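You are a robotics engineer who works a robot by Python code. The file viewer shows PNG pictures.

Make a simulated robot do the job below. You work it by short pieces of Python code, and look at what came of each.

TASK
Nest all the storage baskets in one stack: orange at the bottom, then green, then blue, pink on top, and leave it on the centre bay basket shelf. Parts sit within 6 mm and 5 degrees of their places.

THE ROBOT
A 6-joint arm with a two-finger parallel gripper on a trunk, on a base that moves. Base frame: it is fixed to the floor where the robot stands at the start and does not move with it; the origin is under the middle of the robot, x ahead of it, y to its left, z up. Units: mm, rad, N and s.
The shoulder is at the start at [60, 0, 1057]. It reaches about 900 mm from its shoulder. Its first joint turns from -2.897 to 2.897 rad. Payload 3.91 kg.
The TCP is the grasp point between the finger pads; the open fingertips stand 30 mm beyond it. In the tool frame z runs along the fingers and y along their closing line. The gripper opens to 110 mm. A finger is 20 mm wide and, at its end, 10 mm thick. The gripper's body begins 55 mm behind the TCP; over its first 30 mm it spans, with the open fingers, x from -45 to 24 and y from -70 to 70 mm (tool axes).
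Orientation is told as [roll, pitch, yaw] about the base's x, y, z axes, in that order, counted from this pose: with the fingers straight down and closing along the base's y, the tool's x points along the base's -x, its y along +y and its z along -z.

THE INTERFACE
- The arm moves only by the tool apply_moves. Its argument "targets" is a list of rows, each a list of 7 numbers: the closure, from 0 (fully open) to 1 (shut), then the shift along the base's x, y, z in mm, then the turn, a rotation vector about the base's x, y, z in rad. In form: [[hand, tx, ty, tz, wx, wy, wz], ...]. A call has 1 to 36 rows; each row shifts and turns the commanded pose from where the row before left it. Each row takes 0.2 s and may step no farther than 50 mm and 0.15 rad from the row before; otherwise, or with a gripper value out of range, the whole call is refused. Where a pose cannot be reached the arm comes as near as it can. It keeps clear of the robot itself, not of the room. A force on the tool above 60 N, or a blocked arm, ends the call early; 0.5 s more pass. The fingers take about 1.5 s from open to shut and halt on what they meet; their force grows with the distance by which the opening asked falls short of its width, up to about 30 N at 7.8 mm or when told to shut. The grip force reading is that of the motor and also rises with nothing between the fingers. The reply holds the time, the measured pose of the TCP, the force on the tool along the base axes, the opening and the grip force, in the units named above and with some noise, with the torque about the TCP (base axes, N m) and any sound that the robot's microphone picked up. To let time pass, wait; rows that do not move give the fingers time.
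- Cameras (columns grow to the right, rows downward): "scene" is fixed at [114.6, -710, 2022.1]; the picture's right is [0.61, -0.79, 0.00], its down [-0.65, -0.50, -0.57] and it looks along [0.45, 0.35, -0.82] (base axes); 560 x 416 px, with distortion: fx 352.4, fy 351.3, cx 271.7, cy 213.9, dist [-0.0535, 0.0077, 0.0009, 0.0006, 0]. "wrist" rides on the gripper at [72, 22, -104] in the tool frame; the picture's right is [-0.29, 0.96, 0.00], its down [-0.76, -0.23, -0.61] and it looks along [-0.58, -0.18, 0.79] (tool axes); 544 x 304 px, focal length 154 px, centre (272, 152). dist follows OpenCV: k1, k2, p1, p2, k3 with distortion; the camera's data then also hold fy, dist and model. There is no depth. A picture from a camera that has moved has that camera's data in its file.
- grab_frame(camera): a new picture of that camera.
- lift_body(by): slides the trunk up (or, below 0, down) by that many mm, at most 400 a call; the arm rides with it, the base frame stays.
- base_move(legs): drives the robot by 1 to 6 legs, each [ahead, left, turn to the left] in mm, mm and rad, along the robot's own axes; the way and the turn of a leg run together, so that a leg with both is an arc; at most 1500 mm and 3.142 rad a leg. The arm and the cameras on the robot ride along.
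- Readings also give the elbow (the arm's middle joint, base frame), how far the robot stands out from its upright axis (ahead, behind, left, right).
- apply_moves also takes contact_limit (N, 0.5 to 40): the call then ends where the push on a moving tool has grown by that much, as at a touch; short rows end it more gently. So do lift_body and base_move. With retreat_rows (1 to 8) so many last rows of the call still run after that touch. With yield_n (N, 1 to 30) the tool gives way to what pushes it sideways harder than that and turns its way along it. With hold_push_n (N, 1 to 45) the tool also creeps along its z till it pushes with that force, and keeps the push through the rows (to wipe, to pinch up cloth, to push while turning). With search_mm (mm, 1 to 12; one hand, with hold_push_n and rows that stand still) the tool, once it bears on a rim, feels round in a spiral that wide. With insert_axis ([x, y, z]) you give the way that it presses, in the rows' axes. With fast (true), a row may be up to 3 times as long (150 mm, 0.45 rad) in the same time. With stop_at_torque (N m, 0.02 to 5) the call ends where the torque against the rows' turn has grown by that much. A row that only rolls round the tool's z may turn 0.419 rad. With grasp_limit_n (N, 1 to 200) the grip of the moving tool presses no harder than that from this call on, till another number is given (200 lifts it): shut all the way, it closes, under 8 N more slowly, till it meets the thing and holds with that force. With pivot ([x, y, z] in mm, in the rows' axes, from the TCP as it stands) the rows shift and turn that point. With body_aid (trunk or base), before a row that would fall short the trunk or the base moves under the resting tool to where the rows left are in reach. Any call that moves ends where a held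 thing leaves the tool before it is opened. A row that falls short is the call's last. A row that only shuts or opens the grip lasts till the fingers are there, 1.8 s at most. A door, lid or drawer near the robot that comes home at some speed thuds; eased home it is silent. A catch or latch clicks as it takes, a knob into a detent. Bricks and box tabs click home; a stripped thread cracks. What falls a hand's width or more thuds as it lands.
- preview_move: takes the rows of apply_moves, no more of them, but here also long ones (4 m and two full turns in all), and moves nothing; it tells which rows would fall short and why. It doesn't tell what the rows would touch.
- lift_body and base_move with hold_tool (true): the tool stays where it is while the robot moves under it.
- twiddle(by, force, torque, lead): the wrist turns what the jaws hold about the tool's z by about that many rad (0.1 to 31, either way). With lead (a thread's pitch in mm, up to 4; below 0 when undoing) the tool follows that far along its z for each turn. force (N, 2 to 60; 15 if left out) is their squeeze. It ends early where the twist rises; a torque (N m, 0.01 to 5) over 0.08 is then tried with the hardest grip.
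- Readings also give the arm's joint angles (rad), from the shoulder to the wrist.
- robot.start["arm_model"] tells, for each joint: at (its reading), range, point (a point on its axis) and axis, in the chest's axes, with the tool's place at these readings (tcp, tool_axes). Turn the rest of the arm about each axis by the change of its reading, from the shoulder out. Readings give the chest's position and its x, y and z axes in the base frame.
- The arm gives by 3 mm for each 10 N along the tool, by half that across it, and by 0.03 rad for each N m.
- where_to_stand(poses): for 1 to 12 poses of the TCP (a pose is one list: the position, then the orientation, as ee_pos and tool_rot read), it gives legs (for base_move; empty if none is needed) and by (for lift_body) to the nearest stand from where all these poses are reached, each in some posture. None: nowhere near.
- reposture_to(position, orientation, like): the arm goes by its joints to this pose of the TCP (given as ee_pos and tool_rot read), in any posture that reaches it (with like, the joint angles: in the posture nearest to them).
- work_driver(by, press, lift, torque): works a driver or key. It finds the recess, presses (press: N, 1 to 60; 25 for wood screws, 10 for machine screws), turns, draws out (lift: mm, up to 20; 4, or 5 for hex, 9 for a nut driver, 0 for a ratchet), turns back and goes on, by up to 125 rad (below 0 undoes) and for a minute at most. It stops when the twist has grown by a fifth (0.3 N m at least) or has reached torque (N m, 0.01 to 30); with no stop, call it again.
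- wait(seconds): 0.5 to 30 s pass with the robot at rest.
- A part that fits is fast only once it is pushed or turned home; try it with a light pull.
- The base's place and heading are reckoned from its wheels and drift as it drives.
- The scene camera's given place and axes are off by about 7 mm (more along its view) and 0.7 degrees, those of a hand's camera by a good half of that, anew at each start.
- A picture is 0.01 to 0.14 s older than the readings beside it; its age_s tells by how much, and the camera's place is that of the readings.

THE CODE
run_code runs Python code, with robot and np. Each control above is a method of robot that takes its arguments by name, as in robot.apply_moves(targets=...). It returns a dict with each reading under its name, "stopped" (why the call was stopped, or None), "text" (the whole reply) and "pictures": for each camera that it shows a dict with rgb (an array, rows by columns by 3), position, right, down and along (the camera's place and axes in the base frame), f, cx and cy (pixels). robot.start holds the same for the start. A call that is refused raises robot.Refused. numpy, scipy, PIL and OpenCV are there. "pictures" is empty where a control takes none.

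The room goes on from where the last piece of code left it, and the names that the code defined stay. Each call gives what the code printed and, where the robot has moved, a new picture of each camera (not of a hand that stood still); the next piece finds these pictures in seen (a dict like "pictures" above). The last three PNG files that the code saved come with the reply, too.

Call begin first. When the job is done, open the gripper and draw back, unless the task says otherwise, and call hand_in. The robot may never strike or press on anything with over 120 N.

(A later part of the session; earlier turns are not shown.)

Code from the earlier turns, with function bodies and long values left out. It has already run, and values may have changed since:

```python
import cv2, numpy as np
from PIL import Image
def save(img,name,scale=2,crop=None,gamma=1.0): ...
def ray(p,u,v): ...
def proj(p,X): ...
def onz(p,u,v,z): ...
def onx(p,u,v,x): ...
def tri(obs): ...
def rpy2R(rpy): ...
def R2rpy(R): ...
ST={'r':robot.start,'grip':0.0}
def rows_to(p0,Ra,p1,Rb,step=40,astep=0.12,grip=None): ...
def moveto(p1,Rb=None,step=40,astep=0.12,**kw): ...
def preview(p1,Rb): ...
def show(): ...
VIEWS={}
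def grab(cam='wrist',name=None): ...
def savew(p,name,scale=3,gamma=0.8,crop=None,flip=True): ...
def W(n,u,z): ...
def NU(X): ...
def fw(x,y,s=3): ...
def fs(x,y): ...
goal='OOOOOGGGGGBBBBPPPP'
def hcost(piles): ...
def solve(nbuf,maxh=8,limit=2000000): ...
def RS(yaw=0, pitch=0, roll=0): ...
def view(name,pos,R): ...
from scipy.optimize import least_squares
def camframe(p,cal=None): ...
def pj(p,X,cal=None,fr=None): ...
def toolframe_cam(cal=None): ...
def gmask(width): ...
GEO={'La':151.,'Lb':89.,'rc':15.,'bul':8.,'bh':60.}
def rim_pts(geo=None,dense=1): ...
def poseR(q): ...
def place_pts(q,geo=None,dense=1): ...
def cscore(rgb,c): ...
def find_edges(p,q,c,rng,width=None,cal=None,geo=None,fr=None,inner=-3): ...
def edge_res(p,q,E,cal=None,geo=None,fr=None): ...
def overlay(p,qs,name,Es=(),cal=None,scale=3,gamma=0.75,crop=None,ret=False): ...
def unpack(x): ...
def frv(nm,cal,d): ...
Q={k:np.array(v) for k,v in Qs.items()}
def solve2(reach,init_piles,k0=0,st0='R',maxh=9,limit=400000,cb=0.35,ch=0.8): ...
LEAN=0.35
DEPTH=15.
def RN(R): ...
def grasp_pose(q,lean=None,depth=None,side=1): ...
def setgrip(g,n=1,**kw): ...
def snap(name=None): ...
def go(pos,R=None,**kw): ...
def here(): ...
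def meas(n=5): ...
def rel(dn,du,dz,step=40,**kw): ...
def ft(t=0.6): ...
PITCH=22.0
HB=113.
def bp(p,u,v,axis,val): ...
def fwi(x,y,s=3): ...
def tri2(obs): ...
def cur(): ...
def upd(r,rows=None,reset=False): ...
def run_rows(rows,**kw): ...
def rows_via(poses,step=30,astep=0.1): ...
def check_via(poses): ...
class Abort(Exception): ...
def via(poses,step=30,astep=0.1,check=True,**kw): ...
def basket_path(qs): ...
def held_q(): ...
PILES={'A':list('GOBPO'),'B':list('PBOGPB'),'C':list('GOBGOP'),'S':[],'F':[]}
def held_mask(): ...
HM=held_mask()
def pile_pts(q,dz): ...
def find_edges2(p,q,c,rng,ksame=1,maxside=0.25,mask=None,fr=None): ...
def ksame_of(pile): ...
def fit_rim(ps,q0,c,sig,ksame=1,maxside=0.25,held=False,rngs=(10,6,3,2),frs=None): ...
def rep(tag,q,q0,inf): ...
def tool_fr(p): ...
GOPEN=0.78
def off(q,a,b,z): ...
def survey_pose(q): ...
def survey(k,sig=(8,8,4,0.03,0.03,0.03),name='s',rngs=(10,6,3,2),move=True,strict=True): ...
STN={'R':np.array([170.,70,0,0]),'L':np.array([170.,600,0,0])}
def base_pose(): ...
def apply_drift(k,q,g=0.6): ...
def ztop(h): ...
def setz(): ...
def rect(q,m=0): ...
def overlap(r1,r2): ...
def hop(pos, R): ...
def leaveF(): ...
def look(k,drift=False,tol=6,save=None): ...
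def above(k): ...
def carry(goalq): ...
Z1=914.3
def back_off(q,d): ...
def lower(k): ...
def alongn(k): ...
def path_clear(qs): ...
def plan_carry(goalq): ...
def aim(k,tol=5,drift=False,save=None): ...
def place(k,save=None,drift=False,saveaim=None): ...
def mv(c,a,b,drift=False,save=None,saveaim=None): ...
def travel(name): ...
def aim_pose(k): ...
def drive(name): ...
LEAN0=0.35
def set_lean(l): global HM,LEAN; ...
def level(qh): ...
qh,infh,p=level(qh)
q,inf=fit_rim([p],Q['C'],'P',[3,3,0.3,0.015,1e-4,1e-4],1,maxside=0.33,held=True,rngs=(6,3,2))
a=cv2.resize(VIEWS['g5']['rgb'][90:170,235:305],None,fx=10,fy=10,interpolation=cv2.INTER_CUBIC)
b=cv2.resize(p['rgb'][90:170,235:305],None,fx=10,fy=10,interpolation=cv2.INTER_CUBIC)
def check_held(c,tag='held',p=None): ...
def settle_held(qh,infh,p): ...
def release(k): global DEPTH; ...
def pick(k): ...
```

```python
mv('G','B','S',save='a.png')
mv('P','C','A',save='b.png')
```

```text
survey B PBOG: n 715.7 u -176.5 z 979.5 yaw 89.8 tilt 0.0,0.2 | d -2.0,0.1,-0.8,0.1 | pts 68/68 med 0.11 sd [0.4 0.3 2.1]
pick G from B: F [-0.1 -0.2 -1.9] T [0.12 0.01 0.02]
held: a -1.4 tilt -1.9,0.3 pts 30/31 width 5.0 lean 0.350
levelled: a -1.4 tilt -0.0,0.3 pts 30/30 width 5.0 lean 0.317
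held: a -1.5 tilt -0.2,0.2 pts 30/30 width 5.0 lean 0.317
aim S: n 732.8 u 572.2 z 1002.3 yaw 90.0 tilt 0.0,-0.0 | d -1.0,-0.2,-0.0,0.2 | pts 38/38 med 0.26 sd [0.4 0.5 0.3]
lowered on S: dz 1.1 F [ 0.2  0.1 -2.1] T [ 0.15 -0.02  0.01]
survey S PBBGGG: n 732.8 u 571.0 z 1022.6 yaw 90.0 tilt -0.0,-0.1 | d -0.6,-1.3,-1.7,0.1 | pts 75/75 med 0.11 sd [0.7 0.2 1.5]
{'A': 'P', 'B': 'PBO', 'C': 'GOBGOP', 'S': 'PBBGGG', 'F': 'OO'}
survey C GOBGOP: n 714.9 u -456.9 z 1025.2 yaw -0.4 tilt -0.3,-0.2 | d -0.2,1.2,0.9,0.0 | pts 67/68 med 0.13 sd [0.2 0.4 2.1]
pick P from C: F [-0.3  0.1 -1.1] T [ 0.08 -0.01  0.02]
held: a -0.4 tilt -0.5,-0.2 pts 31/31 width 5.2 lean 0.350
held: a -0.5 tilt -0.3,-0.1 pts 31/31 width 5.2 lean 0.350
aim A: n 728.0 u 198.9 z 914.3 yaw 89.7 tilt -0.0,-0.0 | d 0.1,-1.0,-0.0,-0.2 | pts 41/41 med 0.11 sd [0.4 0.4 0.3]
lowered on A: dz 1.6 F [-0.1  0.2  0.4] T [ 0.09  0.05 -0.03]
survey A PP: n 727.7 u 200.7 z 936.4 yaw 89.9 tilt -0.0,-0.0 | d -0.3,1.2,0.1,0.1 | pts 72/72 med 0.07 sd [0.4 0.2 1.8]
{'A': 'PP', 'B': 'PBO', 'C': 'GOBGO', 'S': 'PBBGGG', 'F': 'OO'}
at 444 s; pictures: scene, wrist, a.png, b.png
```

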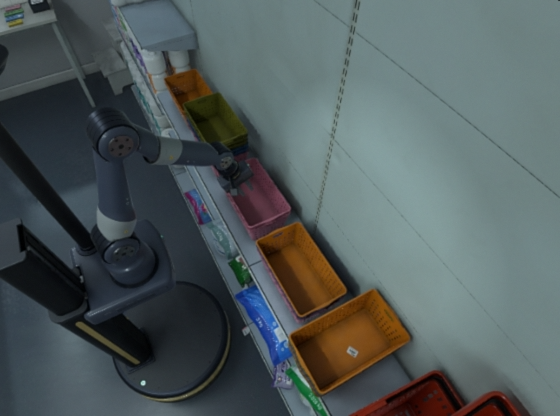

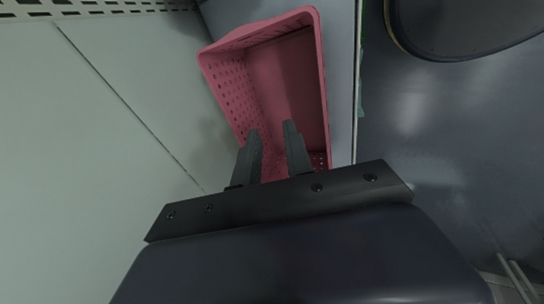

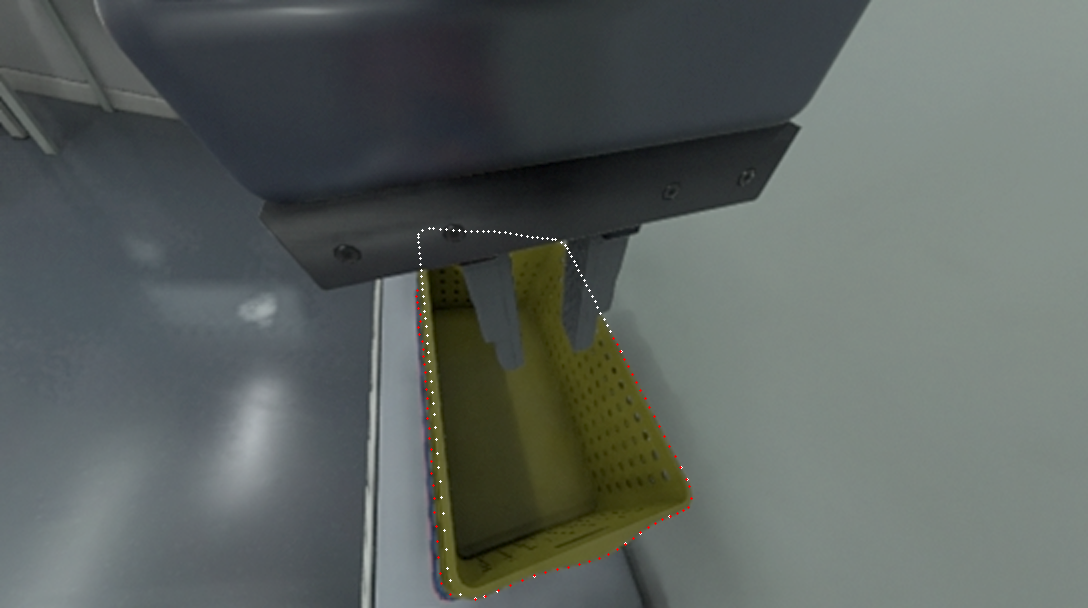

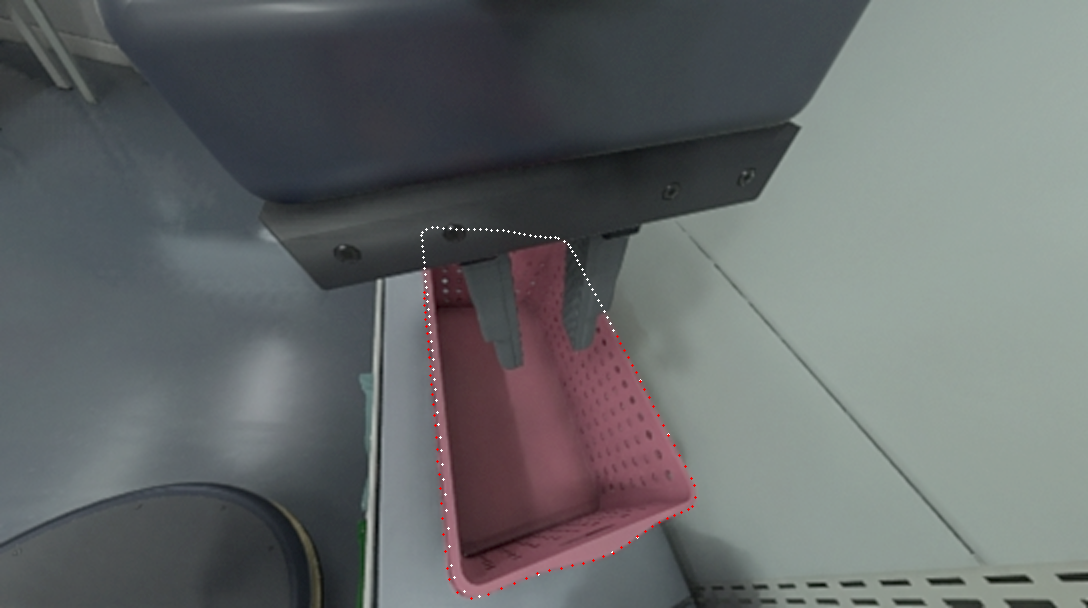

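```python
look('C',save='a.png')
c=Q['C']
via([(np.array([c[0]-40,c[1]+10,c[2]+70]),RS(0,0,-0.15))])
upd(robot.wait(seconds=0.5)); p=snap('t1'); savew(p,'b.png')
save(seen['scene']['rgb'],'c.png',10,crop=(320,320,390,380))
```

```text
survey C GOBGO: n 714.1 u -459.1 z 1004.6 yaw -0.5 tilt -0.4,-0.2 | d -0.9,-1.9,2.3,-0.0 | pts 69/68 med 0.12 sd [0.2 0.5 2.1]
at 450 s; pictures: scene, wrist, a.png, b.png, c.png
```

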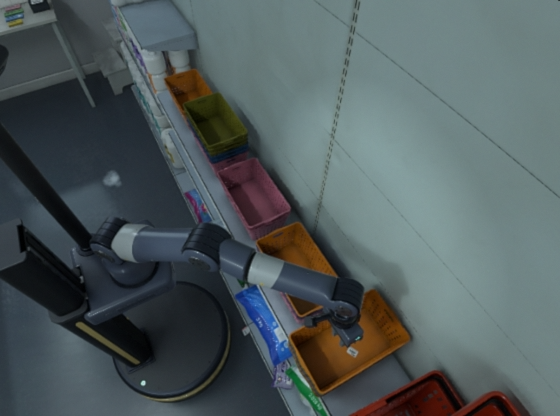

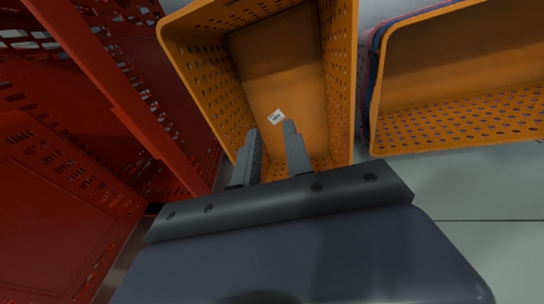

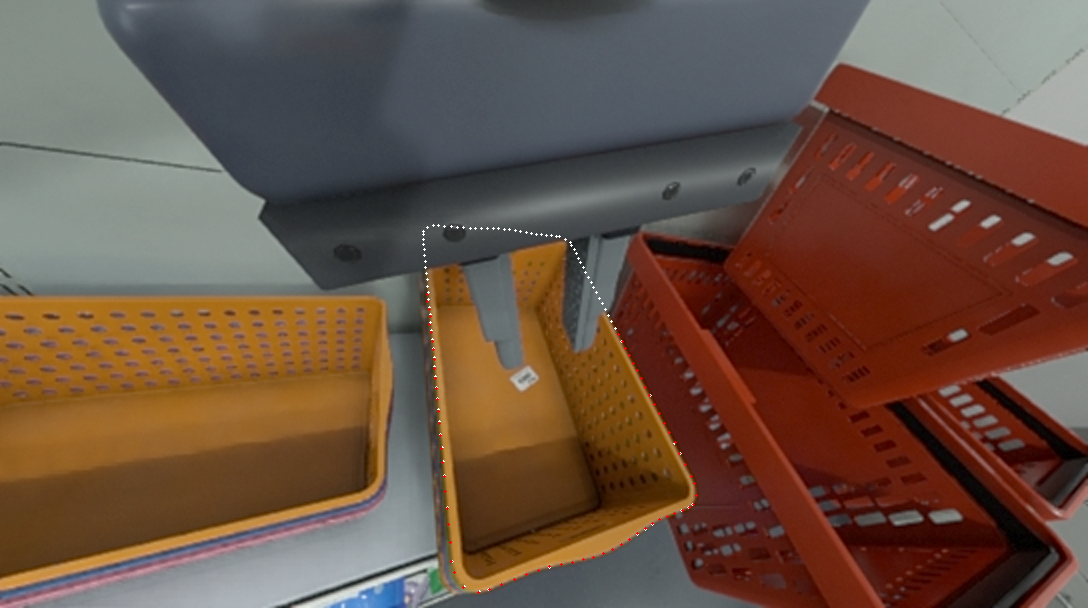

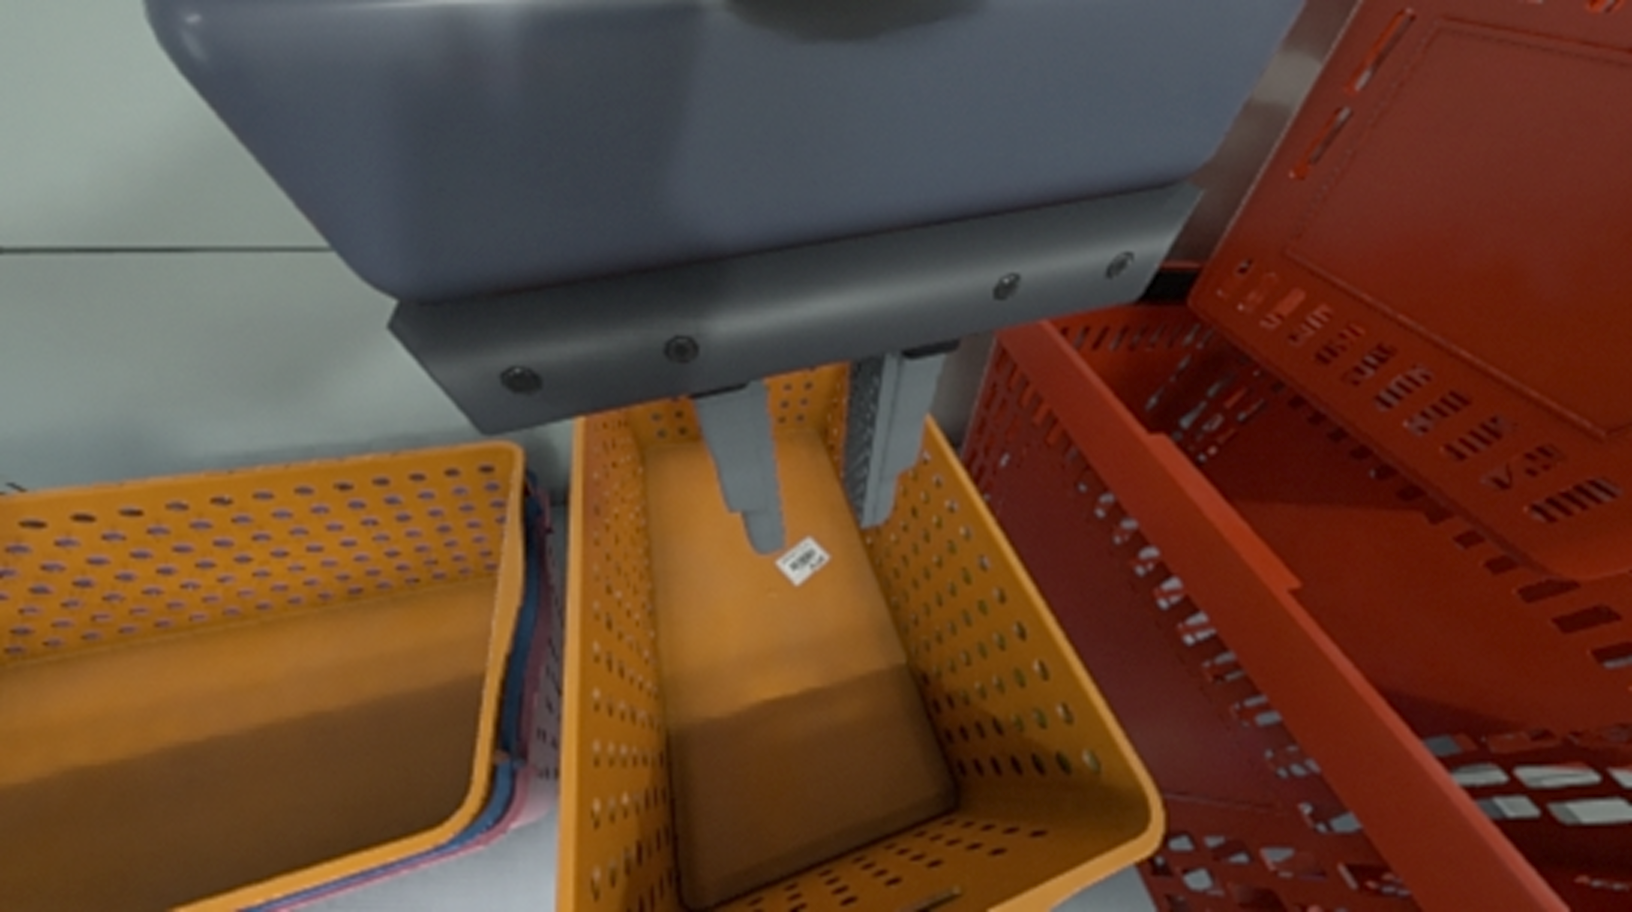

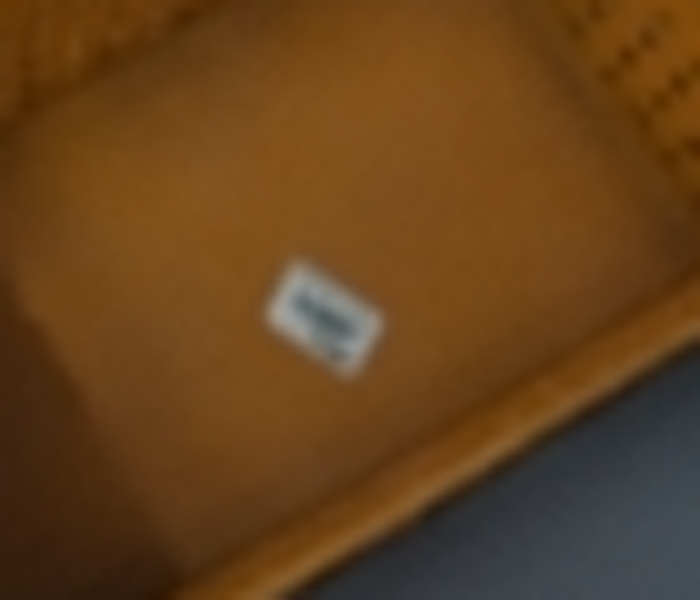

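```python
def trip(c,a,drift=False,save=None,saveaim=None):
    assert PILES[a][-1]==c and goal[len(PILES['F'])]==c
    look(a,drift=drift); pick(a)
    z=max(Q[k][2] for k in 'ABCS' if PILES[k] or k==a)+HB+30
    b=base_pose(); g=np.array([STN['wall'][0]-175,b[1]-60,z,np.pi/2])
    carry(g); path_clear([held_q(),held_q()+[0,570,0,0]])
    drive('L')
    place('F',drift=True,save=save,saveaim=saveaim)
    print({k:''.join(v) for k,v in PILES.items()})
trip('O','C',save='b.png',saveaim='a.png')
```

```text
survey C GOBGO: n 715.6 u -458.9 z 1004.0 yaw -0.4 tilt -0.4,-0.2 | d 1.3,-0.2,1.7,0.1 | pts 70/70 med 0.12 sd [0.2 0.5 2.1]
pick O from C: F [ 0.3 -0.4 -0.9] T [ 0.15  0.02 -0.01]
held: a 0.5 tilt -1.0,-0.1 pts 18/31 width 5.1 lean 0.350
levelled: a 0.8 tilt -0.1,-0.0 pts 26/31 width 5.1 lean 0.333
base [165.82  617.714   0.     -0.008] target [168.644 612.164   0.     -0.005]
held: a 0.3 tilt 0.1,0.0 pts 31/31 width 5.1 lean 0.333
aim F: n 737.2 u 939.7 z 936.3 yaw 88.9 tilt -0.0,0.0 | d 1.7,-1.5,-0.0,-0.7 | pts 54/55 med 0.12 sd [0.4 0.4 0.3]
lowered on F: dz 1.0 F [-0.3 -1.  -0.3] T [ 0.15 -0.06 -0.02]
survey F OOO: n 737.6 u 942.0 z 957.9 yaw 88.8 tilt 0.0,0.3 | d 0.4,2.3,-0.4,-0.1 | pts 75/75 med 0.07 sd [0.7 0.2 1.5]
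{'A': 'PP', 'B': 'PBO', 'C': 'GOBG', 'S': 'PBBGGG', 'F': 'OOO'}
at 489 s; pictures: scene, wrist, a.png, b.png
```

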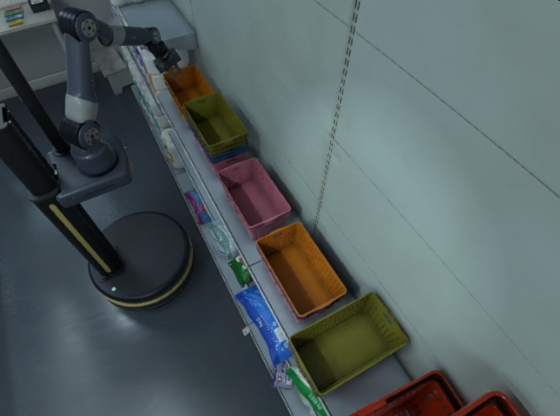

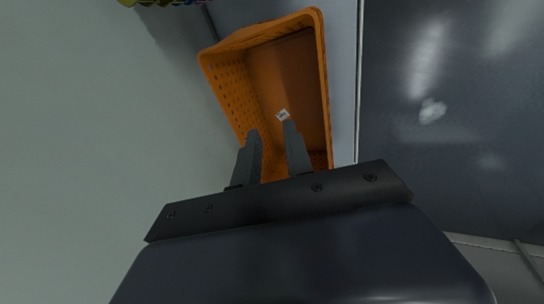

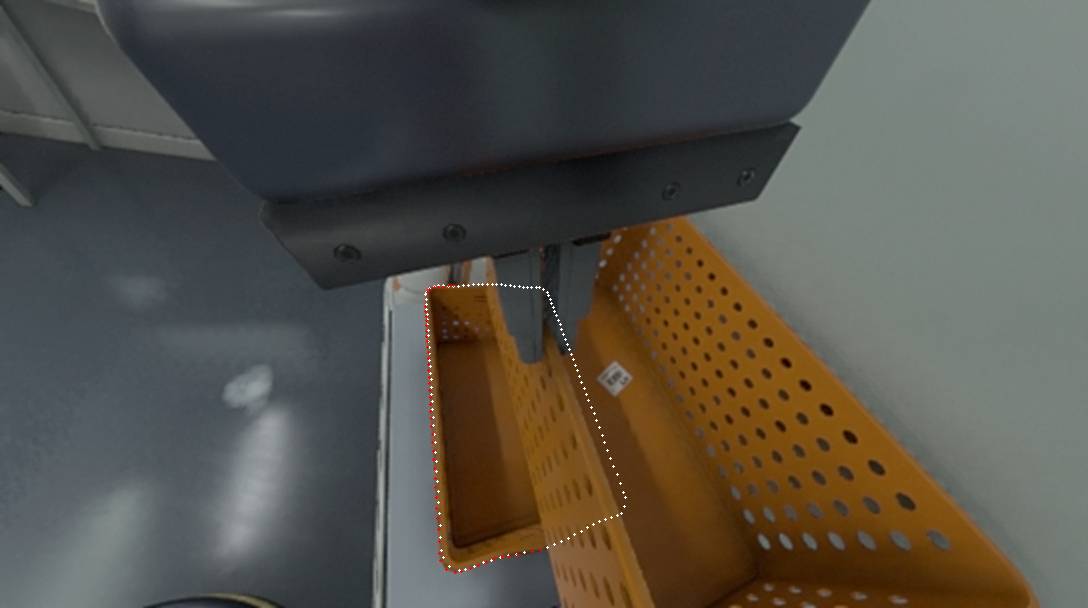

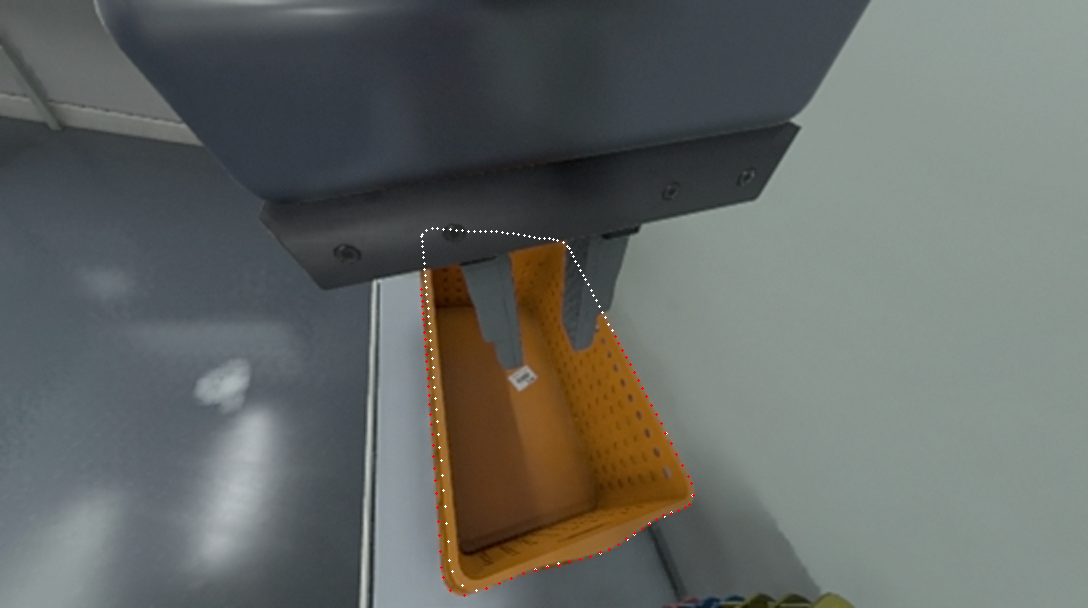

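```python
def apply_drift(k,q,g=0.6):
    an=ST.get('anchor')
    if an is not None and an!=k and np.linalg.norm(Q[k][:2]-Q[an][:2])>300:
        c=Q[an][:2].copy(); r=Q[k][:2]-c; d=q[:2]-Q[k][:2]; dy=(r[0]*d[1]-r[1]*d[0])/(r@r); Rz=poseR([0,0,0,dy])[:2,:2]
        for D_ in (Q,STN):
            for kk in D_:
                v=D_[kk]; v[:2]=c+Rz@(v[:2]-c)
                if kk!=an: v[3]+=dy
        Q[k][[0,1,3]]=q[[0,1,3]]; return
    c=Q[k].copy(); dy=(q[3]-c[3])*0.6; Rz=poseR([0,0,0,dy])[:2,:2]
    for D_ in (Q,STN):
        for kk in D_:
            v=D_[kk]; v[:2]=q[:2]+Rz@(v[:2]-c[:2]); v[3]+=dy
    Q[k][3]=q[3]; ST['anchor']=k
_drive=drive
def drive(name):
    _drive(name); ST['anchor']=None
def mv(c,a,b,drift=False,save=None,saveaim=None):
    assert PILES[a][-1]==c,(PILES,a,c)
    if b=='F': assert goal[len(PILES['F'])]==c
    look(a,drift=drift); pick(a); place(b,save,drift=drift,saveaim=saveaim)
    print({k:''.join(v) for k,v in PILES.items()})
ST['anchor']='F'
look('S',drift=True)
travel('R')
mv('G','C','S',drift=True)
mv('B','C','A',save='a.png')
```

```text
survey S PBBGGG: n 731.9 u 582.3 z 1022.9 yaw 89.6 tilt 0.0,-0.1 | d -0.8,3.2,-1.4,-0.1 | pts 74/74 med 0.10 sd [0.4 0.2 0.8]
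base [156.143  72.149   0.     -0.017] target [161.009  75.876   0.     -0.013]
survey C GOBG: n 703.2 u -463.8 z 981.2 yaw -1.0 tilt -0.0,-0.0 | d -2.8,-3.5,0.9,-0.1 | pts 68/68 med 0.08 sd [0.2 0.4 0.9]
pick G from C: F [-0.2  1.6 -0.4] T [ 0.14 -0.03  0.  ]
held: a 0.2 tilt -1.8,-0.3 pts 30/30 width 5.0 lean 0.350
levelled: a 0.2 tilt -0.0,-0.3 pts 30/30 width 5.0 lean 0.318
held: a 0.2 tilt 0.0,-0.1 pts 30/30 width 5.0 lean 0.318
aim S: n 733.3 u 567.7 z 1024.3 yaw 89.7 tilt -0.0,-0.0 | d 3.0,-1.8,-0.0,0.1 | pts 42/42 med 0.25 sd [0.4 0.5 0.3]
lowered on S: dz 1.3 F [ 0.3 -0.7 -1.2] T [ 0.12 -0.03 -0.02]
survey S PBBGGGG: n 733.1 u 568.7 z 1045.4 yaw 89.5 tilt 0.0,-0.1 | d -0.2,1.0,-0.9,-0.2 | pts 77/78 med 0.15 sd [1.2 0.2 1.2]
{'A': 'PP', 'B': 'PBO', 'C': 'GOB', 'S': 'PBBGGGG', 'F': 'OOO'}
survey C GOB: n 703.5 u -464.9 z 959.2 yaw -1.1 tilt -0.2,-0.2 | d 0.4,-0.9,0.9,-0.1 | pts 68/68 med 0.07 sd [0.2 0.4 2.1]
pick B from C: F [-0.1 -0.2 -1.9] T [ 0.1   0.   -0.03]
held: a 0.4 tilt -1.6,-0.4 pts 30/30 width 4.9 lean 0.350
levelled: a 0.4 tilt -0.0,-0.3 pts 30/30 width 4.9 lean 0.322
held: a 0.8 tilt 0.1,-0.1 pts 30/30 width 4.9 lean 0.322
aim A: n 723.2 u 196.5 z 936.3 yaw 89.3 tilt 0.0,-0.0 | d -0.6,1.3,-0.0,0.1 | pts 42/42 med 0.09 sd [0.3 0.4 0.3]
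lowered on A: dz 0.9 F [ 1.6 -0.3 -2.5] T [0.11 0.01 0.04]
survey A PPB: n 723.3 u 197.1 z 957.9 yaw 89.2 tilt 0.0,-0.1 | d -0.2,1.4,-0.4,-0.0 | pts 69/69 med 0.10 sd [0.5 0.2 2.1]
{'A': 'PPB', 'B': 'PBO', 'C': 'GO', 'S': 'PBBGGGG', 'F': 'OOO'}
at 571 s; pictures: scene, wrist, a.png
```

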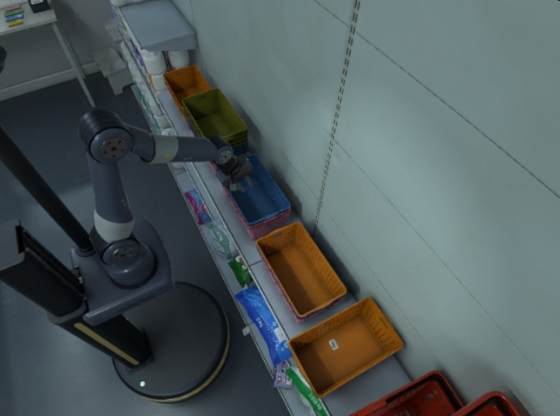

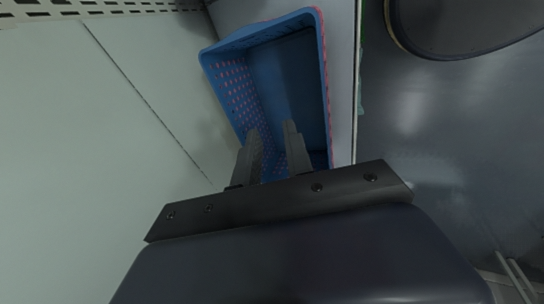

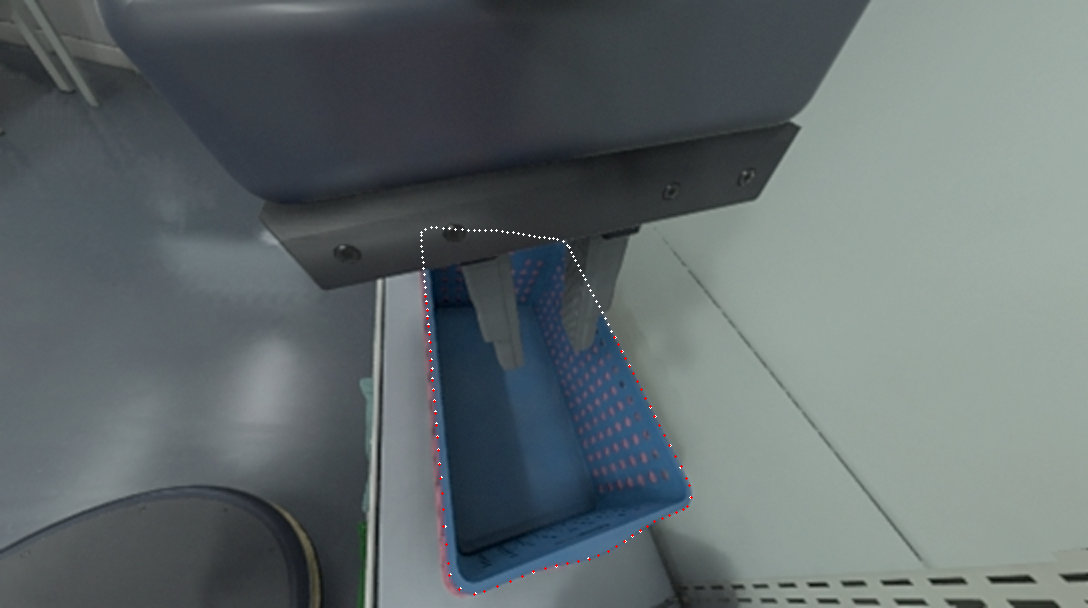

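```python
LEAN0=0.33; set_lean(LEAN0)
trip('O','B',save='a.png')
```

```text
survey B PBO: n 708.6 u -181.2 z 958.3 yaw 89.2 tilt -0.0,0.2 | d 1.0,0.4,-0.0,0.2 | pts 68/68 med 0.05 sd [0.5 0.2 2.1]
pick O from B: F [ 0.7 -0.3 -1.5] T [ 0.12 -0.03 -0.01]
held: a -0.3 tilt -0.1,0.1 pts 30/31 width 5.1 lean 0.330
base [173.155 623.725   0.     -0.016] target [169.536 613.943   0.     -0.017]
held: a -0.7 tilt -0.1,-0.0 pts 31/31 width 5.1 lean 0.330
aim F: n 743.1 u 934.1 z 958.3 yaw 88.2 tilt -0.0,0.0 | d 2.5,-3.7,-0.0,-0.4 | pts 54/55 med 0.10 sd [0.4 0.5 0.3]
lowered on F: dz 1.3 F [-0.5  0.6 -1. ] T [ 0.09  0.01 -0.05]
survey F OOOO: n 744.6 u 934.7 z 978.7 yaw 88.0 tilt -0.0,0.4 | d 1.5,0.6,-1.6,-0.1 | pts 77/78 med 0.10 sd [1.2 0.2 1.2]
{'A': 'PPB', 'B': 'PB', 'C': 'GO', 'S': 'PBBGGGG', 'F': 'OOOO'}
at 606 s; pictures: scene, wrist, a.png
```

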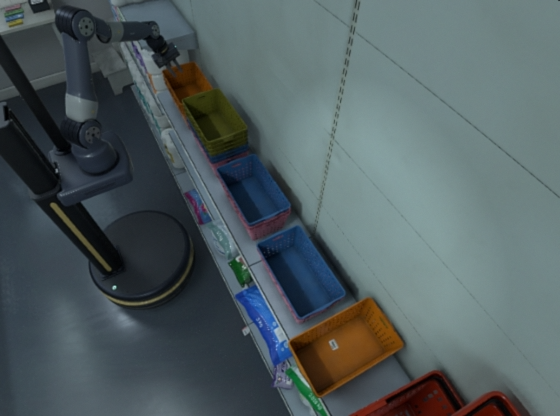

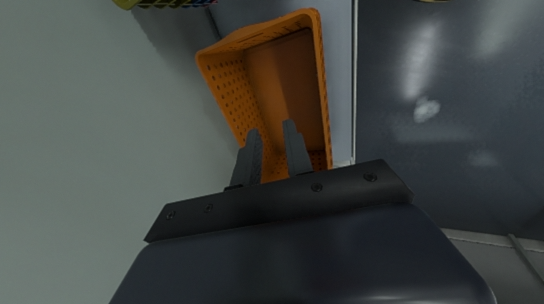

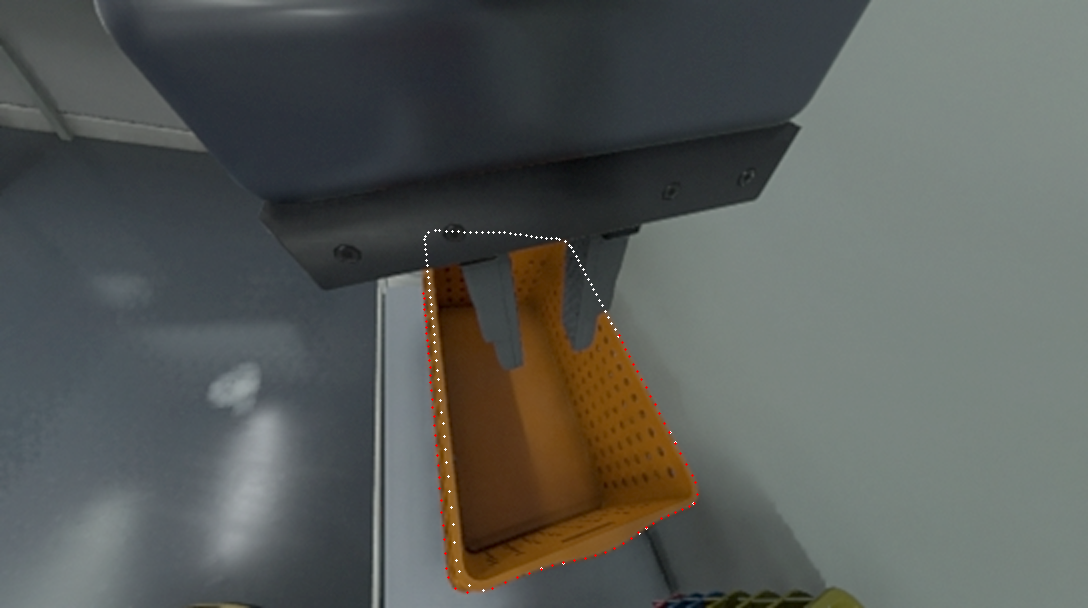

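```python
travel('R')
mv('B','B','A',drift=True)
trip('O','C',drift=True,save='a.png')
```

```text
base [154.018  73.136   0.     -0.024] target [159.152  73.613   0.     -0.022]
survey B PB: n 700.7 u -186.8 z 937.0 yaw 88.5 tilt -0.0,0.0 | d -5.2,-2.0,0.7,-0.4 | pts 69/70 med 0.13 sd [0.4 0.2 0.9]
pick B from B: F [ 0.   0.4 -1.7] T [ 0.1  -0.    0.01]
held: a -0.3 tilt -1.5,-0.1 pts 30/30 width 5.3 lean 0.330
levelled: a -0.2 tilt -0.0,-0.1 pts 30/30 width 5.3 lean 0.304
held: a -0.1 tilt -0.1,-0.2 pts 30/30 width 5.2 lean 0.304
aim A: n 719.5 u 192.3 z 958.3 yaw 88.2 tilt -0.0,-0.0 | d 0.2,1.2,-0.0,-0.4 | pts 35/35 med 0.21 sd [0.5 0.5 0.3]
lowered on A: dz 1.4 F [ 1.4 -1.6 -1.1] T [ 0.11  0.1  -0.01]
survey A PPBB: n 719.7 u 191.5 z 979.8 yaw 88.3 tilt -0.0,0.0 | d 0.2,-0.8,-0.5,0.1 | pts 72/72 med 0.12 sd [0.4 0.2 1.8]
{'A': 'PPBB', 'B': 'P', 'C': 'GO', 'S': 'PBBGGGG', 'F': 'OOOO'}
survey C GO: n 690.8 u -469.7 z 939.2 yaw -1.9 tilt -0.1,0.1 | d -2.4,0.5,2.9,-0.3 | pts 69/69 med 0.09 sd [0.2 0.3 0.9]
pick O from C: F [-0.3 -0.6 -0.3] T [0.1  0.03 0.03]
held: a 0.3 tilt -1.5,0.2 pts 3/30 width 5.0 lean 0.330
Traceback (most recent call last):
  File "code42", line 4, in <module>
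    trip('O','C',drift=True,save='a.png')
    ~~~~^^^^^^^^^^^^^^^^^^^^^^^^^^^^^^^^^
  File "code39", line 4, in trip
    look(a,drift=drift); pick(a)
                         ~~~~^^^
  File "code35", line 45, in pick
    settle_held(*check_held(c))
    ~~~~~~~~~~~^^^^^^^^^^^^^^^^
  File "code35", line 19, in settle_held
    if abs(qh[4])>0.16 or abs(qh[5])>0.04 or infh['n']<12: overlay(p,[],'bad.png',infh['E']); raise Abort('held off')
                                                                                              ^^^^^^^^^^^^^^^^^^^^^^^
Abort: held off
at 656 s; pictures: scene, wrist, bad.png
```

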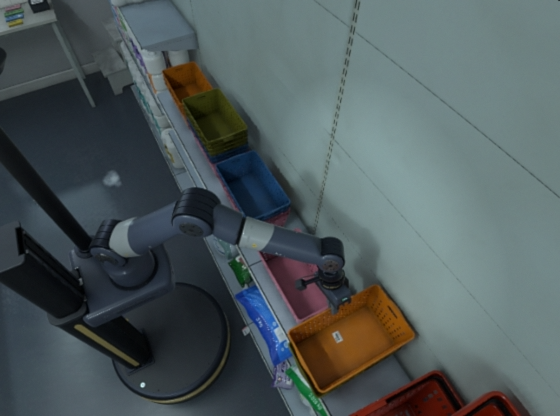

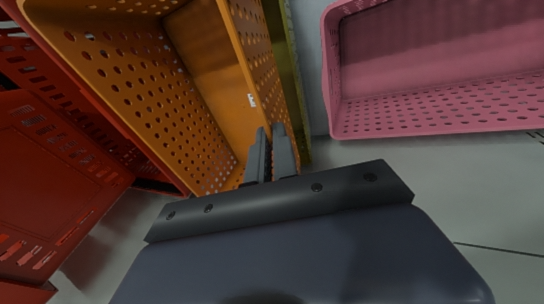

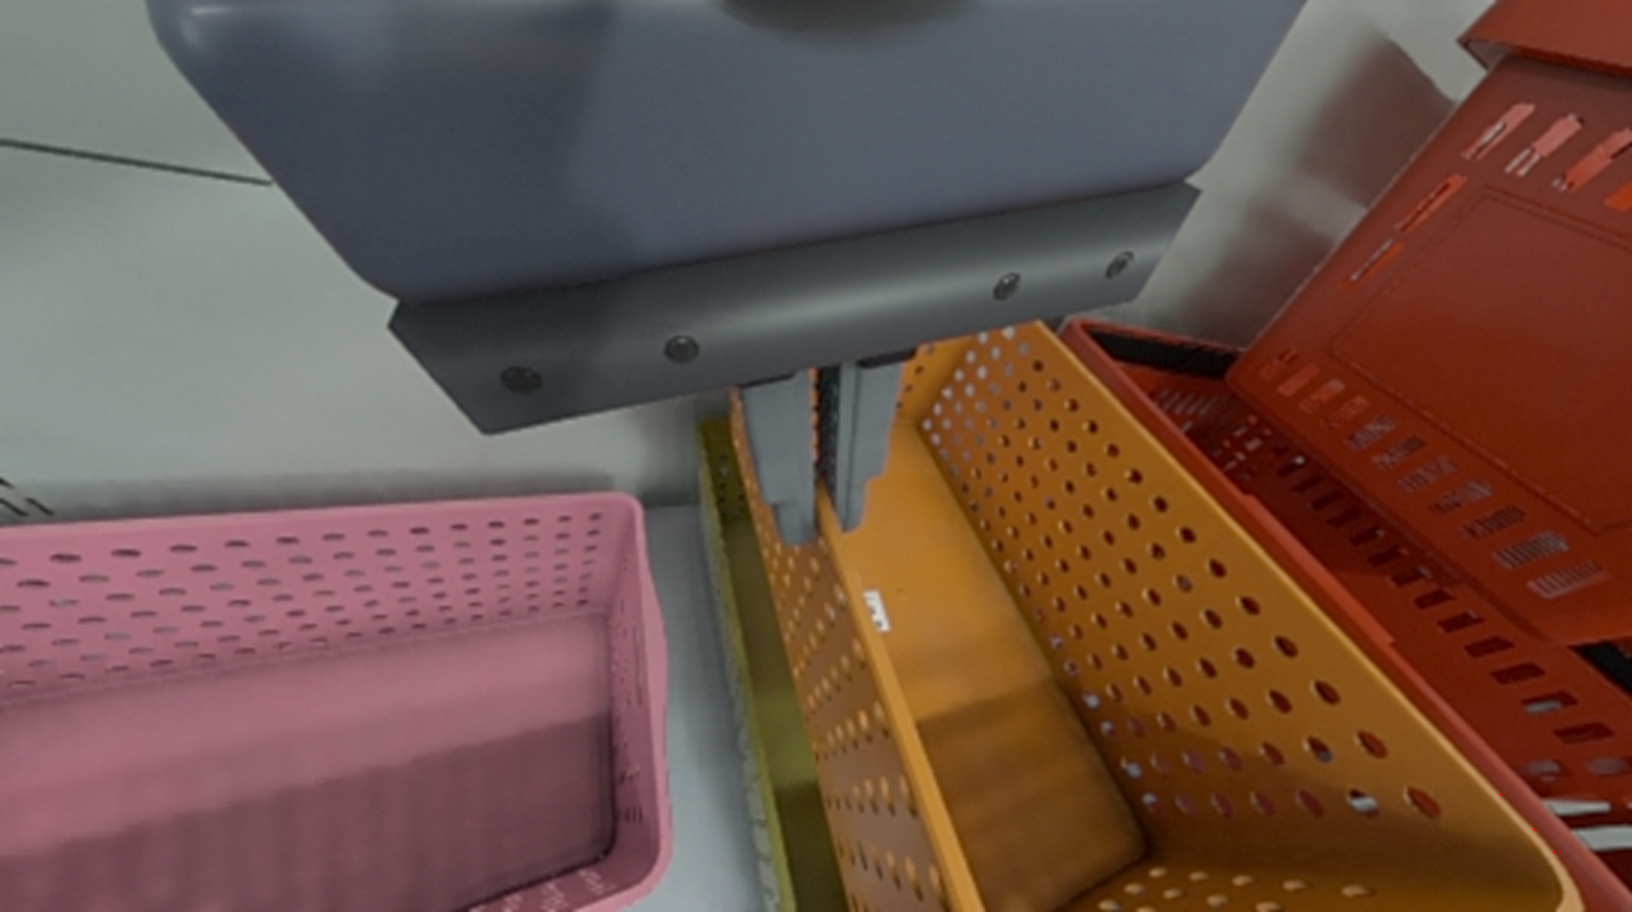

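```python
def wall_at(u): w=STN['wall']; return w[0]-(u-w[1])*np.tan(w[3])
print(STN, wall_at(Q['C'][1])-Q['C'][0])
def path_clear(qs):
    for a,b in zip(qs[:-1],qs[1:]):
        for t in np.linspace(0,1,25):
            q=np.array(a[:4])*(1-t)+np.array(b[:4])*t; r=rect(q)
            if (r[:,0]-wall_at(r[:,1])).max()>2: raise Abort(f'wall {q}')
            if r[:,1].min()<Q['C'][1]-115 or r[:,1].max()>Q['F'][1]+200: raise Abort(f'side {q}')
            for k in PILES:
                if PILES[k] and q[2]-HB<Q[k][2]+10 and overlap(r,rect(Q[k],12)): raise Abort(f'path meets {k} at {q}')
def plan_carry(goalq):
    h=held_q(); g=np.array(goalq,float); nt=min(wall_at(h[1]),wall_at(g[1]))-213
    lo,hi=sorted([h[1],g[1]])
    zs=[Q[k][2] for k in PILES if PILES[k] and k!='F' and rect(Q[k])[:,1].max()+195>lo and rect(Q[k])[:,1].min()-195<hi]
    zc=max([z+HB+20 for z in zs]+[Z1+40])
    rot=abs(g[3]-h[3])>0.3; toF=g[1]>Q['S'][1]+100
    qs=[h]
    def add(n,u,z,y):
        q=np.array([n,u,z,y])
        if np.abs((q-qs[-1])*[1,1,1,100]).max()>1: qs.append(q)
    z0=max(zc,h[2])
    if z0>h[2]+1: add(h[0]-(15 if h[3]<0.5 else 0),h[1],z0,h[3])
    sg=np.sign(g[1]-h[1])
    if rot or h[3]<0.5: add(nt,h[1]+(sg*70 if abs(g[1]-h[1])>200 and h[1]<Q['S'][1]-200 else 0),z0,h[3])
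    if toF:
        um=Q['S'][1]-15; zF=max(g[2],z0)
        if rot: add(nt,max(um,qs[-1][1]),min(zF,z0+120),g[3])
        if zF>qs[-1][2]+1: add(min(qs[-1][0],Q['F'][0]),max(um,qs[-1][1]),zF,g[3])
        add(g[0],g[1],zF,g[3])
    else:
        z1=max(g[2],z0)
        if rot: add(nt,g[1]-sg*15,z1,g[3])
        add(g[0],g[1],z1,g[3])
    add(*g)
    return qs
def trip2(save=None,saveaim=None):
    z=max(Q[k][2] for k in 'ABCS' if PILES[k])+HB+30
    b=base_pose(); g=np.array([wall_at(b[1])-175,b[1]-60,z,np.pi/2+b[3]])
    carry(g); settle_held(*check_held(ST['held']))
    path_clear([held_q(),off(held_q(),570,0,0)])
    drive('L')
    place('F',drift=True,save=save,saveaim=saveaim)
    print({k:''.join(v) for k,v in PILES.items()})
h=held_q(); qs=[h,h+[-20,0,60,0],h+[-40,120,90,0]]; path_clear(qs); via(basket_path(qs),step=20)
settle_held(*check_held('O'))
trip2(save='a.png')
```

```text
{'R': array([154.482,  76.07 ,   0.   ,  -0.03 ]), 'L': array([170.161, 605.838,   0.   ,  -0.03 ]), 'wall': array([877.318, 275.847,   0.   ,  -0.028])} 165.43265638420678
held: a 1.9 tilt -2.0,-0.3 pts 24/30 width 4.9 lean 0.330
levelled: a 1.5 tilt -0.0,-0.4 pts 23/30 width 4.9 lean 0.295
held: a 1.3 tilt 0.3,-0.1 pts 30/30 width 4.9 lean 0.295
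base [173.115 615.853   0.     -0.032] target [170.161 615.064   0.     -0.03 ]
held: a 0.9 tilt 0.3,-0.2 pts 30/30 width 4.9 lean 0.295
aim F: n 752.5 u 927.5 z 980.3 yaw 87.3 tilt -0.0,-0.0 | d 6.4,-4.6,-0.0,-0.3 | pts 45/45 med 0.07 sd [0.4 0.5 0.3]
lowered on F: dz 1.0 F [ 0.3 -0.5 -1.4] T [ 0.09  0.02 -0.03]
survey F OOOOO: n 751.0 u 929.7 z 1000.9 yaw 87.2 tilt 0.0,0.5 | d -1.5,2.2,-1.4,-0.1 | pts 79/79 med 0.09 sd [1.7 0.2 1.2]
{'A': 'PPBB', 'B': 'P', 'C': 'G', 'S': 'PBBGGGG', 'F': 'OOOOO'}
at 686 s; pictures: scene, wrist, a.png
```

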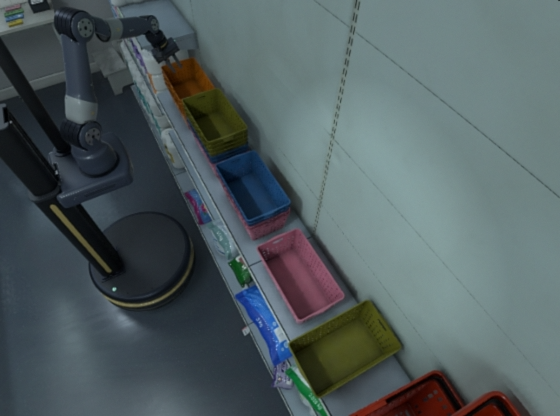

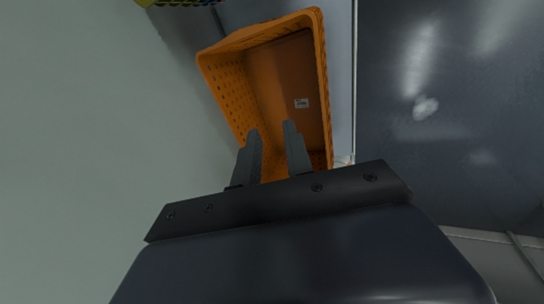

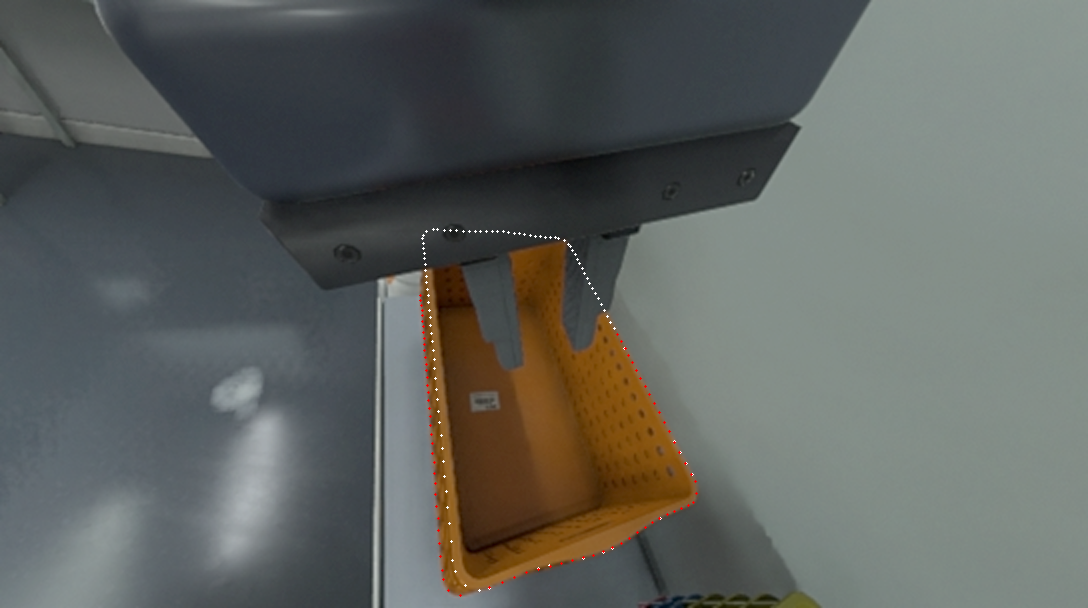

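```python
LEAN0=0.32; set_lean(LEAN0)
look('S',drift=True)
mv('G','S','F')
mv('G','S','F',save='a.png')
```

```text
survey S PBBGGGG: n 736.5 u 569.4 z 1046.3 yaw 88.3 tilt 0.0,0.0 | d -2.0,2.1,0.0,-0.3 | pts 77/77 med 0.19 sd [0.5 0.2 0.8]
survey S PBBGGGG: n 736.5 u 569.3 z 1046.4 yaw 88.3 tilt -0.0,-0.0 | d 0.0,-0.1,0.1,-0.0 | pts 77/77 med 0.18 sd [1.3 0.2 1.2]
pick G from S: F [ 0.2  0.4 -0.9] T [ 0.13 -0.    0.01]
held: a 0.3 tilt 1.3,0.1 pts 31/31 width 4.8 lean 0.320
levelled: a 0.1 tilt 0.1,0.1 pts 31/31 width 4.8 lean 0.342
held: a 0.2 tilt 0.1,0.0 pts 31/31 width 4.9 lean 0.342
aim F: n 752.8 u 928.0 z 1002.3 yaw 87.3 tilt -0.0,0.0 | d 1.5,-1.0,0.0,0.0 | pts 45/45 med 0.12 sd [0.4 0.5 0.3]
lowered on F: dz 1.2 F [ 0.5 -0.1 -0.7] T [ 0.17  0.04 -0.01]
survey F OOOOOG: n 753.4 u 929.4 z 1023.0 yaw 87.1 tilt 0.2,-0.1 | d 1.5,0.8,-1.3,-0.1 | pts 68/68 med 0.10 sd [0.4 0.2 2.1]
{'A': 'PPBB', 'B': 'P', 'C': 'G', 'S': 'PBBGGG', 'F': 'OOOOOG'}
survey S PBBGGG: n 735.6 u 569.6 z 1023.2 yaw 88.4 tilt 0.0,-0.1 | d -0.9,0.3,-1.1,0.1 | pts 74/74 med 0.14 sd [0.8 0.2 1.5]
pick G from S: F [-0.6 -0.5 -1.6] T [0.17 0.01 0.  ]
held: a -1.2 tilt 0.5,0.0 pts 31/31 width 5.0 lean 0.320
held: a -1.1 tilt 0.6,-0.1 pts 31/31 width 5.0 lean 0.320
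aim F: n 752.9 u 929.6 z 1024.3 yaw 87.1 tilt -0.0,-0.0 | d 0.0,0.3,-0.0,-0.1 | pts 35/35 med 0.20 sd [0.4 0.5 0.3]
lowered on F: dz 1.4 F [-0.5 -0.1 -1.7] T [0.1  0.01 0.03]
survey F OOOOOGG: n 753.7 u 927.8 z 1045.5 yaw 86.8 tilt 0.2,-0.2 | d 0.8,-1.5,-0.8,-0.3 | pts 73/72 med 0.16 sd [0.5 0.2 1.8]
{'A': 'PPBB', 'B': 'P', 'C': 'G', 'S': 'PBBGG', 'F': 'OOOOOGG'}
at 745 s; pictures: scene, wrist, a.png
```

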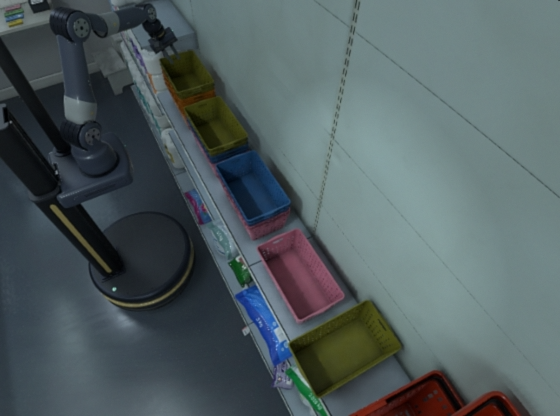

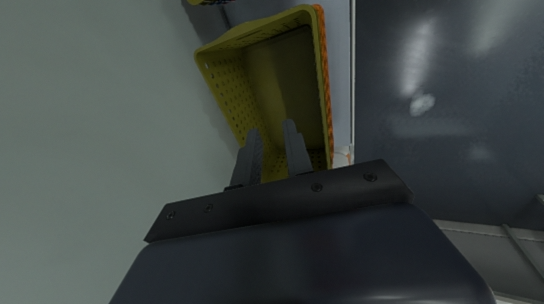

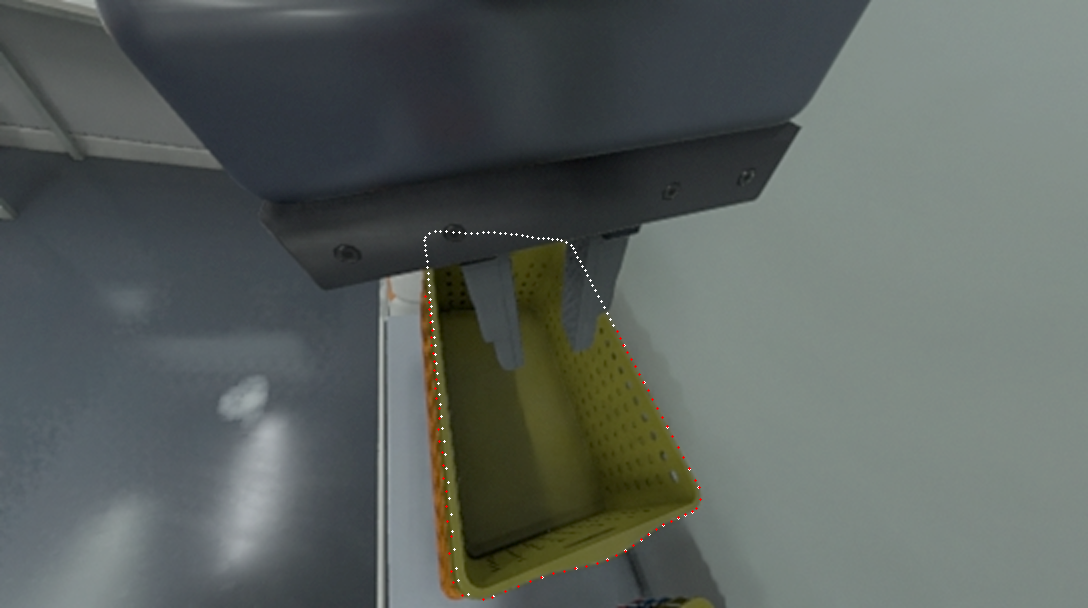

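```python
def side_overlay(p,k,name,scale=5,crop=None,levels=None):
    big=cv2.resize(p['rgb'],None,fx=scale,fy=scale,interpolation=cv2.INTER_CUBIC); big=(255*(big/255.)**0.75).astype(np.uint8)
    o,_=camframe(p); allu=[]
    for h in levels or range(1,len(PILES[k])+1):
        q=Q[k].copy(); q[2]=ztop(h)-1; X,Nn,_=place_pts(q); uv,z=pj(p,X)
        vis=(np.sum((o-X)*Nn,1)>-15)&(z>10)
        for a in uv[vis]:
            if abs(a).max()<2000: cv2.circle(big,tuple(np.round((a+.5)*scale-.5).astype(int).tolist()),1,(255,255,255),-1); allu.append(a)
    if crop is None:
        allu=np.array(allu); crop=(int(max(allu[:,0].min()-25,0)),int(max(allu[:,1].min()-60,0)),int(min(allu[:,0].max()+25,544)),int(min(allu[:,1].max()+30,304)))
    big=big[crop[1]*scale:crop[3]*scale,crop[0]*scale:crop[2]*scale]
    Image.fromarray(np.ascontiguousarray(big[::-1,::-1])).save(name)
F=Q['F']
via([(np.array([540,F[1]-20,1170.]),RS(0,-0.7)),(np.array([540,F[1]-20,1040.]),RS(0.15,-0.95))])
upd(robot.wait(seconds=0.5)); p=snap('f1'); side_overlay(p,'F','a.png')
```

```text
at 750 s; pictures: scene, wrist, a.png
```

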